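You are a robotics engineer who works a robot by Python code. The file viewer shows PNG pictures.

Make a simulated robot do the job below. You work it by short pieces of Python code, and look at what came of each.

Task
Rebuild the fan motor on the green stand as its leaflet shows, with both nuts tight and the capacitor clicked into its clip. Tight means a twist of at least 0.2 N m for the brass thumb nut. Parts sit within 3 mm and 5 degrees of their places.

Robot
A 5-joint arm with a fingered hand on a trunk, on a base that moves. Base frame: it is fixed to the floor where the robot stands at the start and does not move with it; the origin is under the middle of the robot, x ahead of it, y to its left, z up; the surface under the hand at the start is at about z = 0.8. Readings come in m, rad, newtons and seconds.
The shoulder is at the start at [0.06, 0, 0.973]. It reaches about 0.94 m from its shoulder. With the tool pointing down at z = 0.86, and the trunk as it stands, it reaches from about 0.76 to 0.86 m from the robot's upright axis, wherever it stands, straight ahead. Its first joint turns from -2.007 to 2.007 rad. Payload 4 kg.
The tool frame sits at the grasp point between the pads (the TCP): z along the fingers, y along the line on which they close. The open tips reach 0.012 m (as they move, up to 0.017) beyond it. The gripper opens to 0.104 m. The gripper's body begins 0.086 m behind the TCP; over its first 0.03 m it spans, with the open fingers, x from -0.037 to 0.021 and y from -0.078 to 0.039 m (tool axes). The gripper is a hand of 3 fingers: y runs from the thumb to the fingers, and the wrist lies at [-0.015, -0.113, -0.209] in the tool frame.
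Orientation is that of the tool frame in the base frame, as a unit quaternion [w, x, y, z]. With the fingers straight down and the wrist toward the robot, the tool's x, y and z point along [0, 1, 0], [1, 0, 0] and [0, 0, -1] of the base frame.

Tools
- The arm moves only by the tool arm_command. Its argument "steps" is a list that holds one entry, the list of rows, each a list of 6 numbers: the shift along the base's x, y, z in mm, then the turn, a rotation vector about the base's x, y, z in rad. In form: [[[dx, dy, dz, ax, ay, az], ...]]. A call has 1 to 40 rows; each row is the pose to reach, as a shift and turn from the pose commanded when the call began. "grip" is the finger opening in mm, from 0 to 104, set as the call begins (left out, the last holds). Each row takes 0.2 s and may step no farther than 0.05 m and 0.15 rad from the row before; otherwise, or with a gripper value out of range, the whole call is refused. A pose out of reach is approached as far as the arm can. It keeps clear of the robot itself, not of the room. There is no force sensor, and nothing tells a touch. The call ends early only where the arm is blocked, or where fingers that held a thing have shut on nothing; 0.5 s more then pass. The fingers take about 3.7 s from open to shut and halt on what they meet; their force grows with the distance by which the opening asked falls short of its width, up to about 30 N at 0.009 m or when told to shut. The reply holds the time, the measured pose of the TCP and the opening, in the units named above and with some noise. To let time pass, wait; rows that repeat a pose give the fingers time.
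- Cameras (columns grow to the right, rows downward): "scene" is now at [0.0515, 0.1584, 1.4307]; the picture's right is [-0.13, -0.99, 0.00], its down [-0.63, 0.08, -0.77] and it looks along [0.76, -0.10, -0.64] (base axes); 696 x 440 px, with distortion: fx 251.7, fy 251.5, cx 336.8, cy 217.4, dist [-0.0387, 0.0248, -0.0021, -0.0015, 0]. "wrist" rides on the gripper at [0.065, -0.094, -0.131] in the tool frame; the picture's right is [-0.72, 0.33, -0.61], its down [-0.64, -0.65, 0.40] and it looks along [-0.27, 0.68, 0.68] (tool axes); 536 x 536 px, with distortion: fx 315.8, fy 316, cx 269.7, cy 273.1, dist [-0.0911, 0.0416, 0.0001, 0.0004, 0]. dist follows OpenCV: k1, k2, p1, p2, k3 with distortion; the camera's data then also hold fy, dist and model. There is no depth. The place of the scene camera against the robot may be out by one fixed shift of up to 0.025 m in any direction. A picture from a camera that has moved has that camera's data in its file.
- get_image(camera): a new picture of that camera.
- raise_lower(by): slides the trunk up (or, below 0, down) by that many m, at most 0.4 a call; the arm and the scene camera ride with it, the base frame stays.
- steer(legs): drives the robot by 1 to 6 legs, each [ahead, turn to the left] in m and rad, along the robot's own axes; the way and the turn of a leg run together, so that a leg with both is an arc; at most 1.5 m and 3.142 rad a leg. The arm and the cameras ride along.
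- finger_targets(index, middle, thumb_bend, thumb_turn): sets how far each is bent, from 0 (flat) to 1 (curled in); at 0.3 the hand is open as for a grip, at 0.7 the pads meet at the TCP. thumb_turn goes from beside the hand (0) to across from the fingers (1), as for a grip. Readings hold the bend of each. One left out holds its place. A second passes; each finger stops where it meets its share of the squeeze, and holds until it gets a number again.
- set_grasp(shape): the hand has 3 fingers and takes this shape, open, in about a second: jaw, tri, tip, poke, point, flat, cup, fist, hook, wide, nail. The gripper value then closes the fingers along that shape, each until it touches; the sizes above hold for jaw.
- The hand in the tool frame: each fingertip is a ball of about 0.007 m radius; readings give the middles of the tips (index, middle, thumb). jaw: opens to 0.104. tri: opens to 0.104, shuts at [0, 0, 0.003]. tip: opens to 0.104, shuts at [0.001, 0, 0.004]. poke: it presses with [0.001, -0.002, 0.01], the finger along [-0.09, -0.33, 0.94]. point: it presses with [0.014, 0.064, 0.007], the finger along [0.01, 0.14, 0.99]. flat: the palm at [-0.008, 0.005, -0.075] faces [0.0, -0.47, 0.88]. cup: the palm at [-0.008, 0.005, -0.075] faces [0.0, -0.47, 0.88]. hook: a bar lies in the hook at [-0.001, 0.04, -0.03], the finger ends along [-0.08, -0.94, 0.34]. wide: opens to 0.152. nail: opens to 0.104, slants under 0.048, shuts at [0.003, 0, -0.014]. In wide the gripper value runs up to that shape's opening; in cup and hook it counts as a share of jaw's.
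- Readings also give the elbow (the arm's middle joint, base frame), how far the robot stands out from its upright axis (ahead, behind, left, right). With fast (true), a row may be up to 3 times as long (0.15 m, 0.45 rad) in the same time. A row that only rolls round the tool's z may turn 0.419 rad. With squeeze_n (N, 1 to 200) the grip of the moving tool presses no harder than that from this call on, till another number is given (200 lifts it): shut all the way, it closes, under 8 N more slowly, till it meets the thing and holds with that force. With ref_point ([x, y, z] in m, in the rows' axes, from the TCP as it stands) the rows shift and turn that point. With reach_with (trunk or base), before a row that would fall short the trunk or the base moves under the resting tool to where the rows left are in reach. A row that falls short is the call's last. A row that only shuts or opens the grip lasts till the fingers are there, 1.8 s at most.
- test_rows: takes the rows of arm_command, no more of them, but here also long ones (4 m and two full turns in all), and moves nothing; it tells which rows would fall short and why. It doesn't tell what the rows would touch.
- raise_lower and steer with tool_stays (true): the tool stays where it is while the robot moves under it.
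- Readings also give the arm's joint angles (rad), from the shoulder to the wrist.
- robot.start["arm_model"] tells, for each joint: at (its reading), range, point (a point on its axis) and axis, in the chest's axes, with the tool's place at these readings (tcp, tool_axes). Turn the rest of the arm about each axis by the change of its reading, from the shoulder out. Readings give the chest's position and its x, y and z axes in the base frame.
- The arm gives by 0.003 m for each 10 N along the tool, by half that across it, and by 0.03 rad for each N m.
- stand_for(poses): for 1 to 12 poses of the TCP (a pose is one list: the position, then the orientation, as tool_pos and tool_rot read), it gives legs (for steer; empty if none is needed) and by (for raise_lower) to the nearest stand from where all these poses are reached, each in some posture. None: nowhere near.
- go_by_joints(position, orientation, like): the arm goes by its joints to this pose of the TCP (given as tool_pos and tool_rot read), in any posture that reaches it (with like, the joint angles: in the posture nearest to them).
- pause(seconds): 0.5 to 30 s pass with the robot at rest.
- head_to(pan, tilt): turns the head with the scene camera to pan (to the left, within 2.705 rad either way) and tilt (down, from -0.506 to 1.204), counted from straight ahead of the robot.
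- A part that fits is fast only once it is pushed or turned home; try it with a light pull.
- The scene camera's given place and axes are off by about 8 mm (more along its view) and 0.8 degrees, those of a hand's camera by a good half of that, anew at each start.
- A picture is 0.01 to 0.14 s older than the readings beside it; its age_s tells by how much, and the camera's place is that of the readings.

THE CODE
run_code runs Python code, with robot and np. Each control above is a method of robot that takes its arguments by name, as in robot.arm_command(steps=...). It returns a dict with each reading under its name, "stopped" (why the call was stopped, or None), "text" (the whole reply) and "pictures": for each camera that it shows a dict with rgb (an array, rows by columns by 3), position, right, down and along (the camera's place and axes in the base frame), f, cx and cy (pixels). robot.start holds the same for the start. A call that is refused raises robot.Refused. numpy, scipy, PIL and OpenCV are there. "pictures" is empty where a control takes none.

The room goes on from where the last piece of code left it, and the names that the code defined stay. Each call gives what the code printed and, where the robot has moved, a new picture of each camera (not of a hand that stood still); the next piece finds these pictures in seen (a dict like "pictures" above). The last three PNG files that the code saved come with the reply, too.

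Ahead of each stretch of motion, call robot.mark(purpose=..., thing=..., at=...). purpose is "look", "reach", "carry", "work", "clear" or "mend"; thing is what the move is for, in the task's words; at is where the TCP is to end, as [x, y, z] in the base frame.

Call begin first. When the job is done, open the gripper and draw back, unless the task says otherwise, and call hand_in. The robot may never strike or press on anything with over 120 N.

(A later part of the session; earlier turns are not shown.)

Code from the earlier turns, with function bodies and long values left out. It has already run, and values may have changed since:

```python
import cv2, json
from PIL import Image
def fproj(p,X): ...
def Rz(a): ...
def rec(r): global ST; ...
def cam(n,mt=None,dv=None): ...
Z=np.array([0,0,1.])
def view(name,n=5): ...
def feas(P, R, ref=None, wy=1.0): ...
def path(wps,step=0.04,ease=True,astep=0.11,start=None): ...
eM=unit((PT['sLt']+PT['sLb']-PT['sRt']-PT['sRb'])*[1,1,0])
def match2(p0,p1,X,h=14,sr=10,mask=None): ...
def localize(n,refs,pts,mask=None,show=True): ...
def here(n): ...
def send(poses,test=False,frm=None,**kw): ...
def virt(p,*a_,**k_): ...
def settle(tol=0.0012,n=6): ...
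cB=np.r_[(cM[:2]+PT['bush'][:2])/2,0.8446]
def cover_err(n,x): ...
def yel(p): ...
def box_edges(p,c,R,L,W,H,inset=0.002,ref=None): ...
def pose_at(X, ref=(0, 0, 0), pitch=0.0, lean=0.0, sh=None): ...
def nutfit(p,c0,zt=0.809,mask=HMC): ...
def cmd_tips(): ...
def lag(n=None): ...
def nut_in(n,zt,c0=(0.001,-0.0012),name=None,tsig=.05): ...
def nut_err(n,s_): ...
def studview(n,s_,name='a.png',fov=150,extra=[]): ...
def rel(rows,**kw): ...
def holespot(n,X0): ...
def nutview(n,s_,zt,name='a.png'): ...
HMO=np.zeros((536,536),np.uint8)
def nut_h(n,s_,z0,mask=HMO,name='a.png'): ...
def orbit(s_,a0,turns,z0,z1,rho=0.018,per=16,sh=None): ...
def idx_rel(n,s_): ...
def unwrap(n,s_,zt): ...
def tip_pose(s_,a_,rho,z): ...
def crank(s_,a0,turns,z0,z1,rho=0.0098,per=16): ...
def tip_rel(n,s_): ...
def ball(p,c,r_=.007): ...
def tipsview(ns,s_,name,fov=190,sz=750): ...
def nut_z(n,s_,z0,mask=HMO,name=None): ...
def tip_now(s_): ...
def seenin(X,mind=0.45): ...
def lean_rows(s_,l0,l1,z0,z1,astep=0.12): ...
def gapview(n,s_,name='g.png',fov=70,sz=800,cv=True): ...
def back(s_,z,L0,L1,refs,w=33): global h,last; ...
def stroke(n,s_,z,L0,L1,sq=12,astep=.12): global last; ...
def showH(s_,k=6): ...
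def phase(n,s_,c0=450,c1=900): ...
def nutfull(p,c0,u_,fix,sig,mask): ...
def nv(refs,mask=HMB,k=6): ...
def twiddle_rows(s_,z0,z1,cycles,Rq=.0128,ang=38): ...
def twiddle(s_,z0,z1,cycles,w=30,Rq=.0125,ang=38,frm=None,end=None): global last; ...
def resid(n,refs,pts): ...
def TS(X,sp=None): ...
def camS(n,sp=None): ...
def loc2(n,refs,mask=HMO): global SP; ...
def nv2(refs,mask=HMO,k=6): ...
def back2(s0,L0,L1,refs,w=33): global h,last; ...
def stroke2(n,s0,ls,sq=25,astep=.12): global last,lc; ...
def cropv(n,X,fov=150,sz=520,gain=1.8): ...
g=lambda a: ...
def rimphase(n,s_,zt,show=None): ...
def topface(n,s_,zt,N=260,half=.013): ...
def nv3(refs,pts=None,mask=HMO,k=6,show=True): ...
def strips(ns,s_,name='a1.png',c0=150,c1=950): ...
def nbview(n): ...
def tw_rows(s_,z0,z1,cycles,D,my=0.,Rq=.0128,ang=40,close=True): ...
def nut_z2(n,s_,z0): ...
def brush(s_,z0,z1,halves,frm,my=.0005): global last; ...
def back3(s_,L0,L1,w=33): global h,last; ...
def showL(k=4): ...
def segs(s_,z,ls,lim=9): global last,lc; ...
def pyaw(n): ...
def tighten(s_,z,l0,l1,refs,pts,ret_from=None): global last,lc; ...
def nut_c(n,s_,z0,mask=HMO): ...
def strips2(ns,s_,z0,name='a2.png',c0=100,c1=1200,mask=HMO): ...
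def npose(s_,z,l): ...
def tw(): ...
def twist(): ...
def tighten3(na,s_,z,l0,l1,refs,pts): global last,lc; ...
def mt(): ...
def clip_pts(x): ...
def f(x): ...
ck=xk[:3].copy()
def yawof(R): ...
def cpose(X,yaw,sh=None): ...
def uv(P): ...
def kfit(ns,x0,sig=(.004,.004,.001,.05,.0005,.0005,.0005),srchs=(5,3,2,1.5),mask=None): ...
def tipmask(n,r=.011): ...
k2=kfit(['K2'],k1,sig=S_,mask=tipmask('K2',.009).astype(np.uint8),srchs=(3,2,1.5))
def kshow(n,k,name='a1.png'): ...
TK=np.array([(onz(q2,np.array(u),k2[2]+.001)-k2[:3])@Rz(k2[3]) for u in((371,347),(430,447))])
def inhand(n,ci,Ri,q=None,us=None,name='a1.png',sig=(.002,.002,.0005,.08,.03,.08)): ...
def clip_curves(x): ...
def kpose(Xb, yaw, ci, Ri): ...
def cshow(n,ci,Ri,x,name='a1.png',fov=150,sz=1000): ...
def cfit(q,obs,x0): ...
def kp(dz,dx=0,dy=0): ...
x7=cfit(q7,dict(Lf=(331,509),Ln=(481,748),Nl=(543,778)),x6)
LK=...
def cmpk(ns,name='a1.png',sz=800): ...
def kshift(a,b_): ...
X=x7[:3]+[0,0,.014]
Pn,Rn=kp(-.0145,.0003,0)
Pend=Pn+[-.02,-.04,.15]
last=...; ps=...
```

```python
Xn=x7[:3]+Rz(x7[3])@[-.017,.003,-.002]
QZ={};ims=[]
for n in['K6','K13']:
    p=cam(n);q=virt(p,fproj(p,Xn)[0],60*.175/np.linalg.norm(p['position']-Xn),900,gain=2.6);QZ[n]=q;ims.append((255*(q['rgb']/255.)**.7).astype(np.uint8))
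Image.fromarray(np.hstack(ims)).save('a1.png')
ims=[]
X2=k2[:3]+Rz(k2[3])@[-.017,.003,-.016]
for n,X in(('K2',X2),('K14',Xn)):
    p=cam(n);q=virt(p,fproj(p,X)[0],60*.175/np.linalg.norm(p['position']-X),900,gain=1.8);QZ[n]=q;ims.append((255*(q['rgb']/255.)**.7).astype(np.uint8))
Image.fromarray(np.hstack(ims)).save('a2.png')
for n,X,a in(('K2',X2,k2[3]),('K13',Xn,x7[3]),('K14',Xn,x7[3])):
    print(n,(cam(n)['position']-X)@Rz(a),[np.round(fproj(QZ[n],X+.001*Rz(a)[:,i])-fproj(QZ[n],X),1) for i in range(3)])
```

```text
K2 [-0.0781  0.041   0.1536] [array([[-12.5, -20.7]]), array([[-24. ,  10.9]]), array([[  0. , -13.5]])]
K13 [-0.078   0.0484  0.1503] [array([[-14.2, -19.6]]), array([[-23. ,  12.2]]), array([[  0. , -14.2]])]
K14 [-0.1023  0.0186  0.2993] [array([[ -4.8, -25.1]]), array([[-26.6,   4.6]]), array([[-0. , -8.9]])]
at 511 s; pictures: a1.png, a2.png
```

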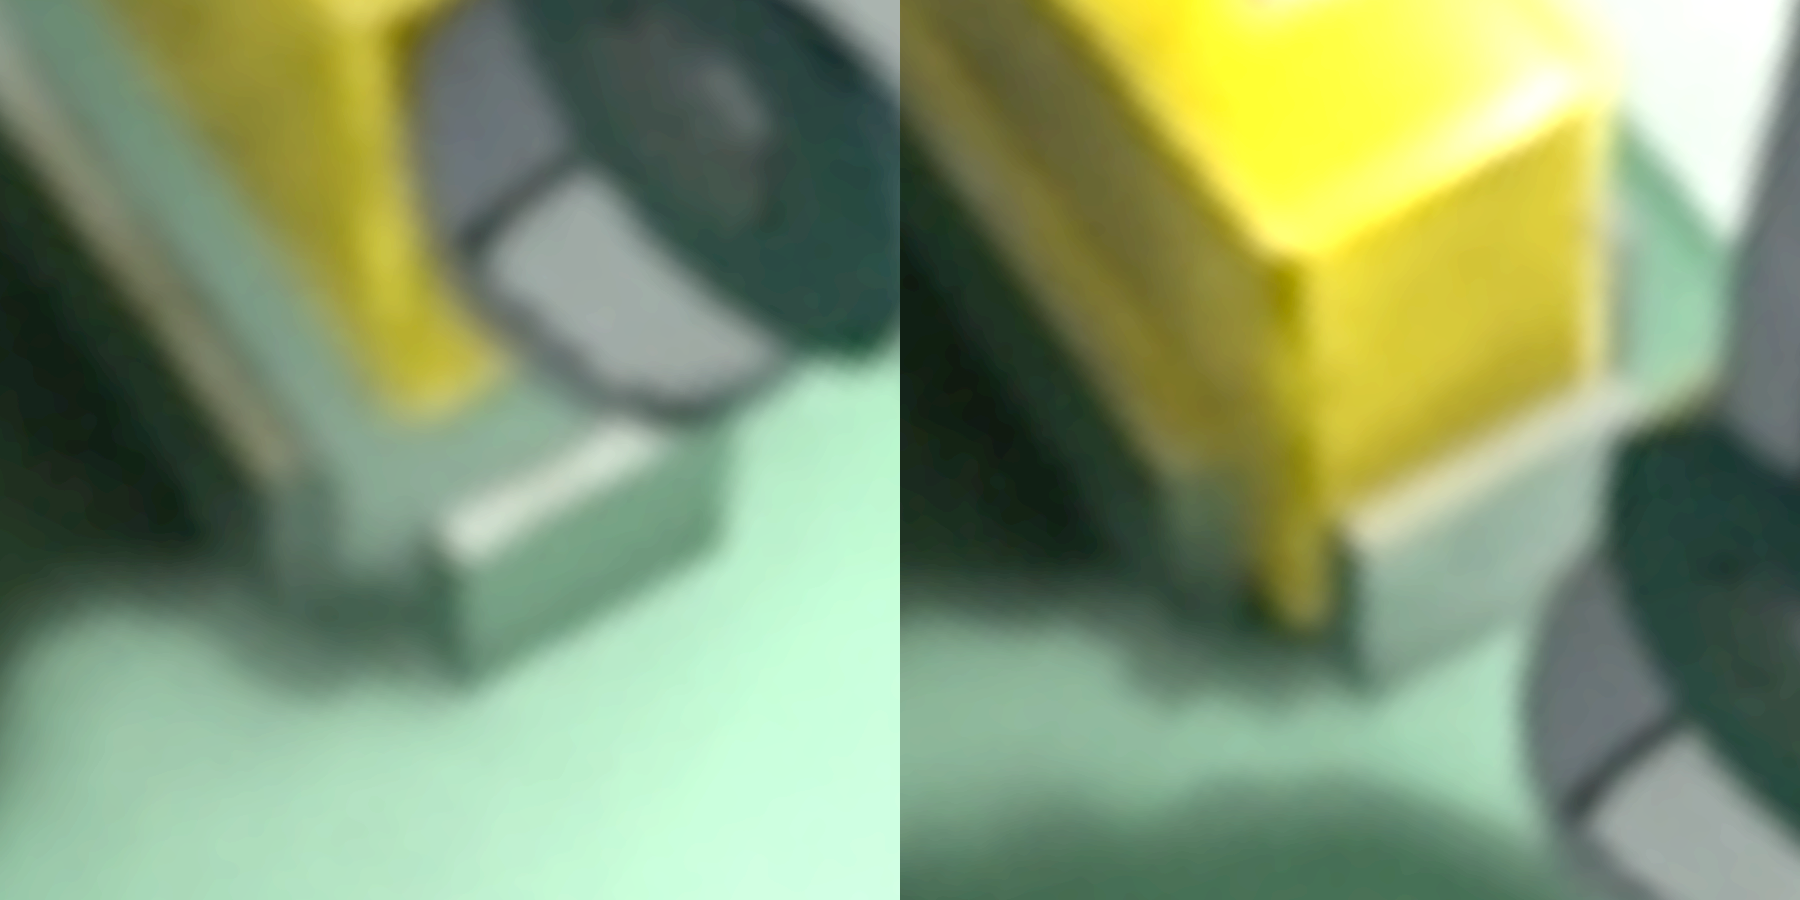

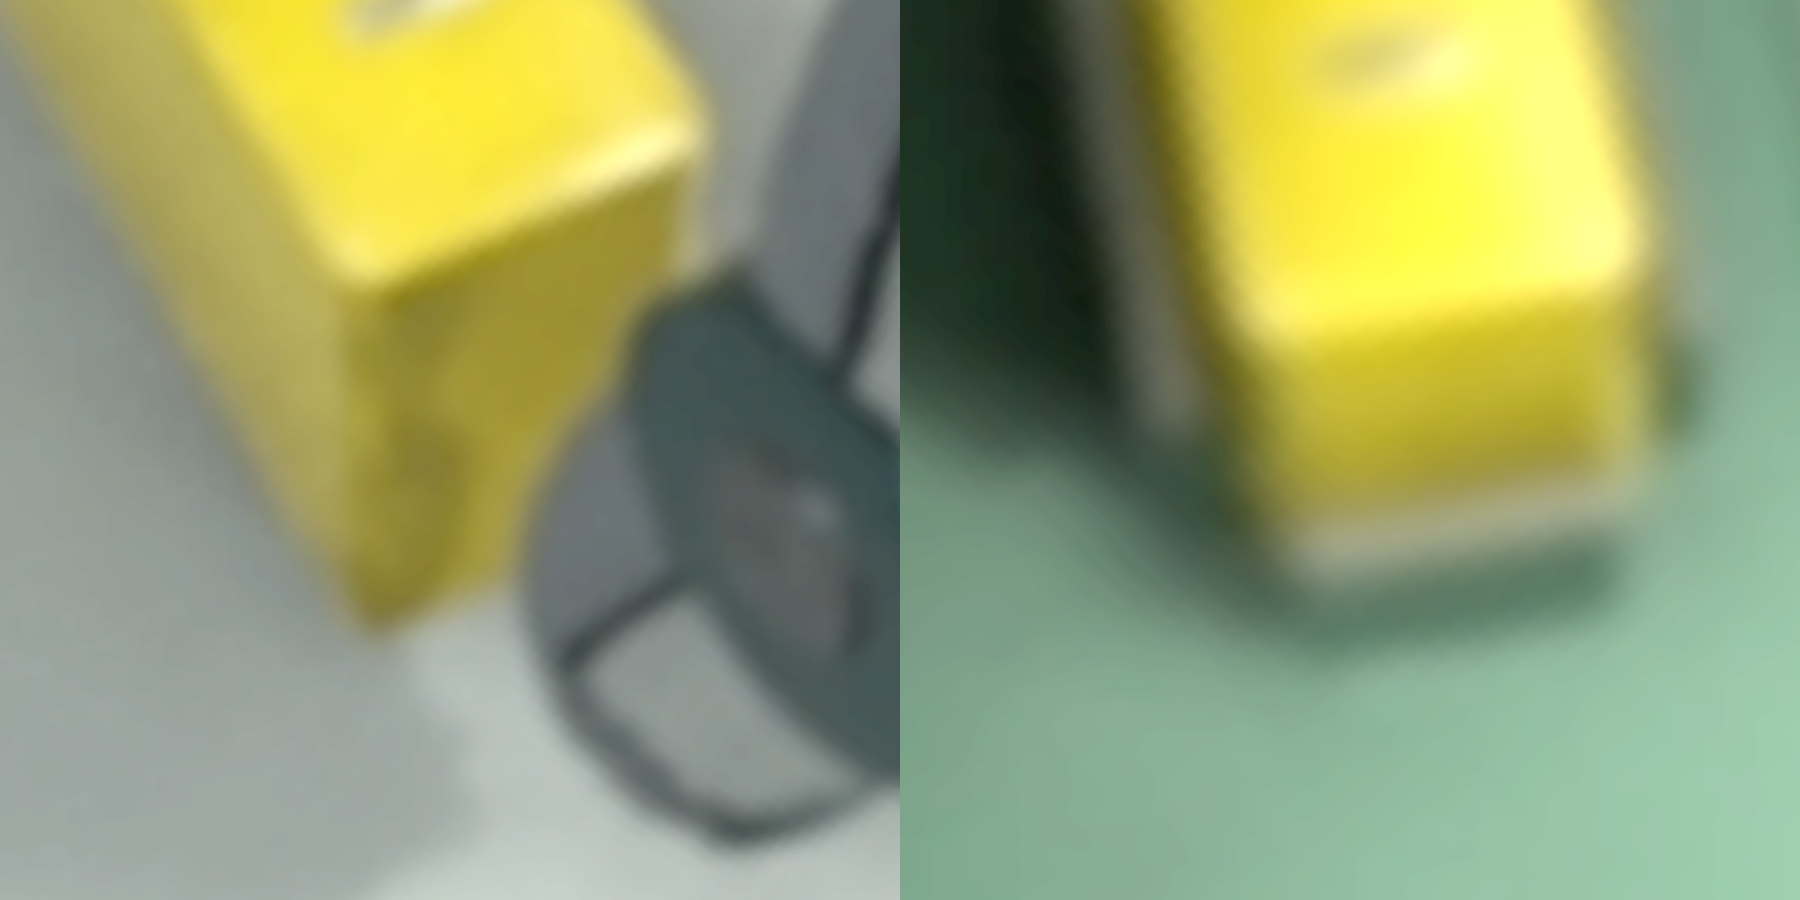

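```python
from scipy.ndimage import map_coordinates
def ortho(n,O,e1,e2,r1,r2,s=20,gain=2.0):
    p=cam(n);a=np.arange(r1[0],r1[1],1/s);b_=np.arange(r2[1],r2[0],-1/s);A,B=np.meshgrid(a,b_)
    u=fproj(p,O+.001*(A.reshape(-1,1)*e1+B.reshape(-1,1)*e2))
    im=np.dstack([map_coordinates(p['rgb'][...,c].astype(float),[u[:,1],u[:,0]],order=3).reshape(A.shape) for c in range(3)])
    im=(255*np.clip(im*gain/255,0,1)**.75).astype(np.uint8).copy()
    for k in range(int(r2[0])+1,int(r2[1])):
        y=int((r2[1]-k)*s);cv2.line(im,(0,y),(14 if k%5==0 else 6,y),(255,0,0),1);cv2.circle(im,(im.shape[1]//2,y),2 if k%5==0 else 1,(255,0,0),-1)
        if k%5==0:cv2.putText(im,str(k),(16,y+5),0,.5,(255,0,0),1)
    cv2.putText(im,n,(60,18),0,.6,(0,0,255),2);return im
Rc=Rz(x7[3])
ims=[ortho(n,x7[:3]-.0205*Rc[:,0],-Rc[:,1],Z,(-11,9),(-20,8)) for n in('W124','W75','W164','K13')]
Image.fromarray(np.hstack(ims)).save('a1.png')
Rk_=Rz(k2[3])
ims=[ortho('W34',ck+.007*Rk_[:,1],-Rk_[:,0],Z,(2,22),(-32,8),gain=1.5),ortho('K2',k2[:3]-.0175*Rk_[:,0],-Rk_[:,1],Z,(-11,9),(-32,8),gain=1.5),ortho('K13',x7[:3]-.0175*Rc[:,0]+.013*Z,-Rc[:,1],Z,(-11,9),(-32,8),gain=1.8),ortho('K14',x7[:3]-.0175*Rc[:,0]+.013*Z,-Rc[:,1],Z,(-11,9),(-32,8),gain=1.5)]
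Image.fromarray(np.hstack(ims)).save('a2.png')
for n in('K3','K9','K10','K11','K12','K13'):print(n,here(n)[0])
print(Pn)
```

```text
Traceback (most recent call last):
  File "code202", line 12, in <module>
    ims=[ortho(n,x7[:3]-.0205*Rc[:,0],-Rc[:,1],Z,(-11,9),(-20,8)) for n in('W124','W75','W164','K13')]
         ~~~~~^^^^^^^^^^^^^^^^^^^^^^^^^^^^^^^^^^^^^^^^^^^^^^^^^^^
  File "code202", line 4, in ortho
    u=fproj(p,O+.001*(A.reshape(-1,1)*e1+B.reshape(-1,1)*e2))
  File "code3", line 15, in fproj
    Y=(np.atleast_2d(X)-np.array(p['position']))@Rc(p)
                                                 ~~^^^
TypeError: 'numpy.ndarray' object is not callable
at 511 s; pictures: none, as the robot has not moved
```

```python
def Rc(p): return np.column_stack([p['right'],p['down'],p['along']])
print(fproj(cam('K9'),LK['c']))
Rq=Rz(x7[3])
ims=[ortho(n,x7[:3]-.0205*Rq[:,0],-Rq[:,1],Z,(-11,9),(-20,8)) for n in('W124','W75','W164','K13')]
Image.fromarray(np.hstack(ims)).save('a1.png')
Rk_=Rz(k2[3])
ims=[ortho('W34',ck+.007*Rk_[:,1],-Rk_[:,0],Z,(2,22),(-32,8),gain=1.5),ortho('K2',k2[:3]-.0175*Rk_[:,0],-Rk_[:,1],Z,(-11,9),(-32,8),gain=1.5),ortho('K13',x7[:3]-.0175*Rq[:,0]+.013*Z,-Rq[:,1],Z,(-11,9),(-32,8),gain=1.8),ortho('K14',x7[:3]-.0175*Rq[:,0]+.013*Z,-Rq[:,1],Z,(-11,9),(-32,8),gain=1.5)]
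Image.fromarray(np.hstack(ims)).save('a2.png')
for n in('K3','K9','K10','K11','K12','K13'):print(n,here(n)[0])
print(Pn)
```

```text
[[234. 446.]]
K3 [0.5484 0.0852 0.825 ]
K9 [ 0.6504 -0.3902  0.8321]
K10 [ 0.6503 -0.3904  0.831 ]
K11 [ 0.6501 -0.3904  0.832 ]
K12 [ 0.6502 -0.391   0.8323]
K13 [ 0.6495 -0.39    0.8306]
[ 0.6499 -0.3883  0.8311]
at 511 s; pictures: a1.png, a2.png
```

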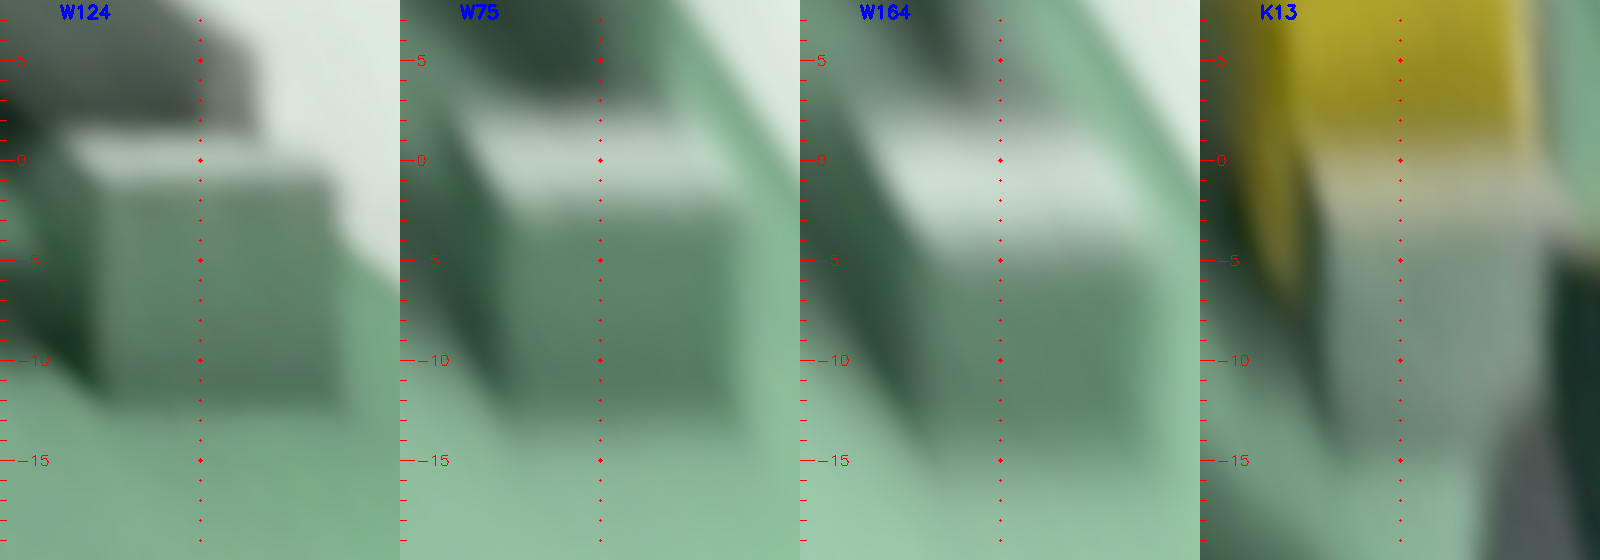

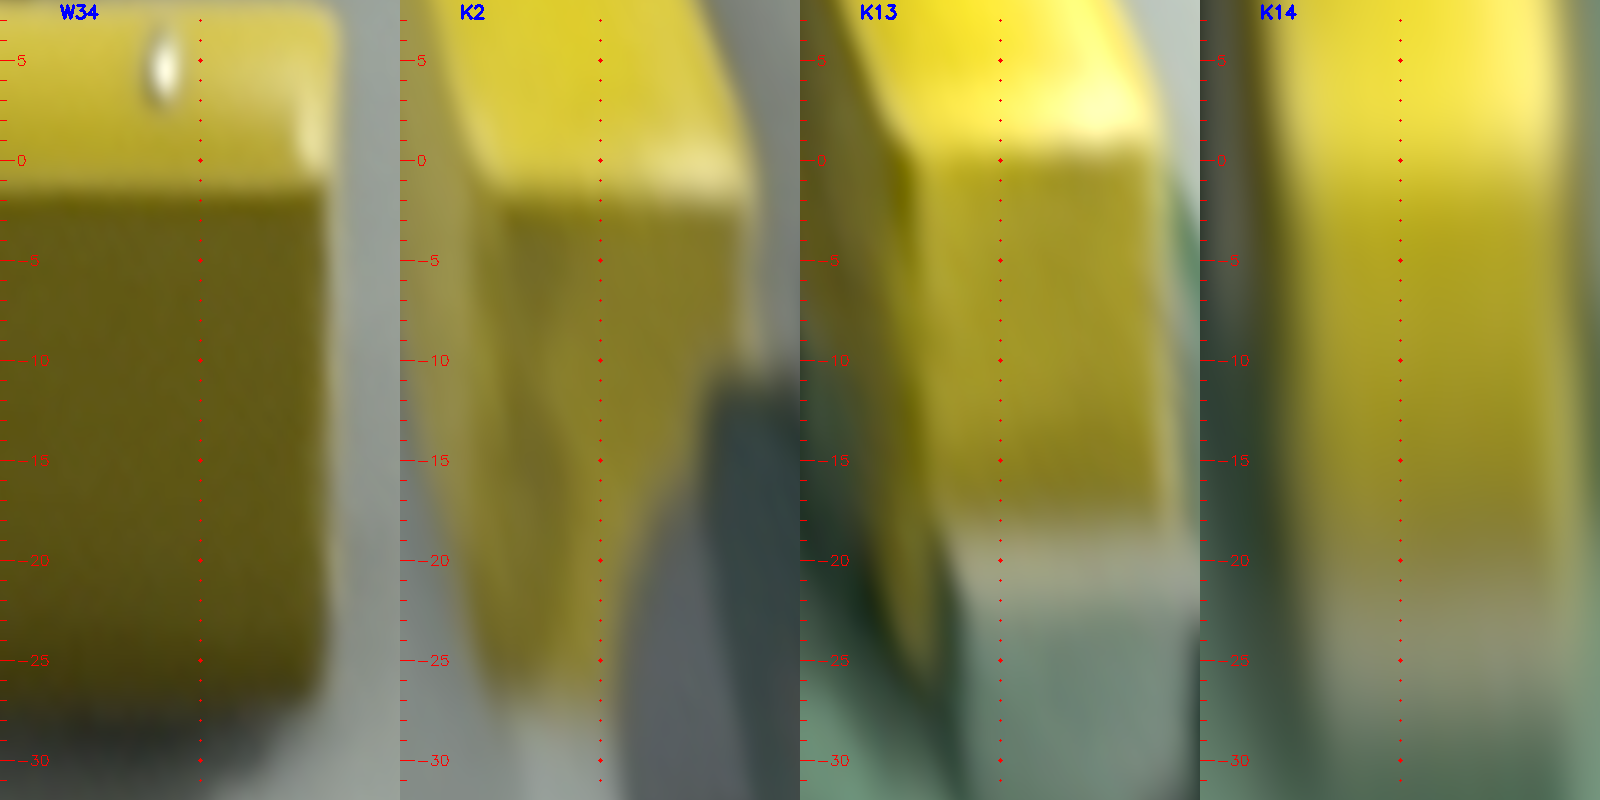

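Request:
hand_in()

```text
Handed in.
```

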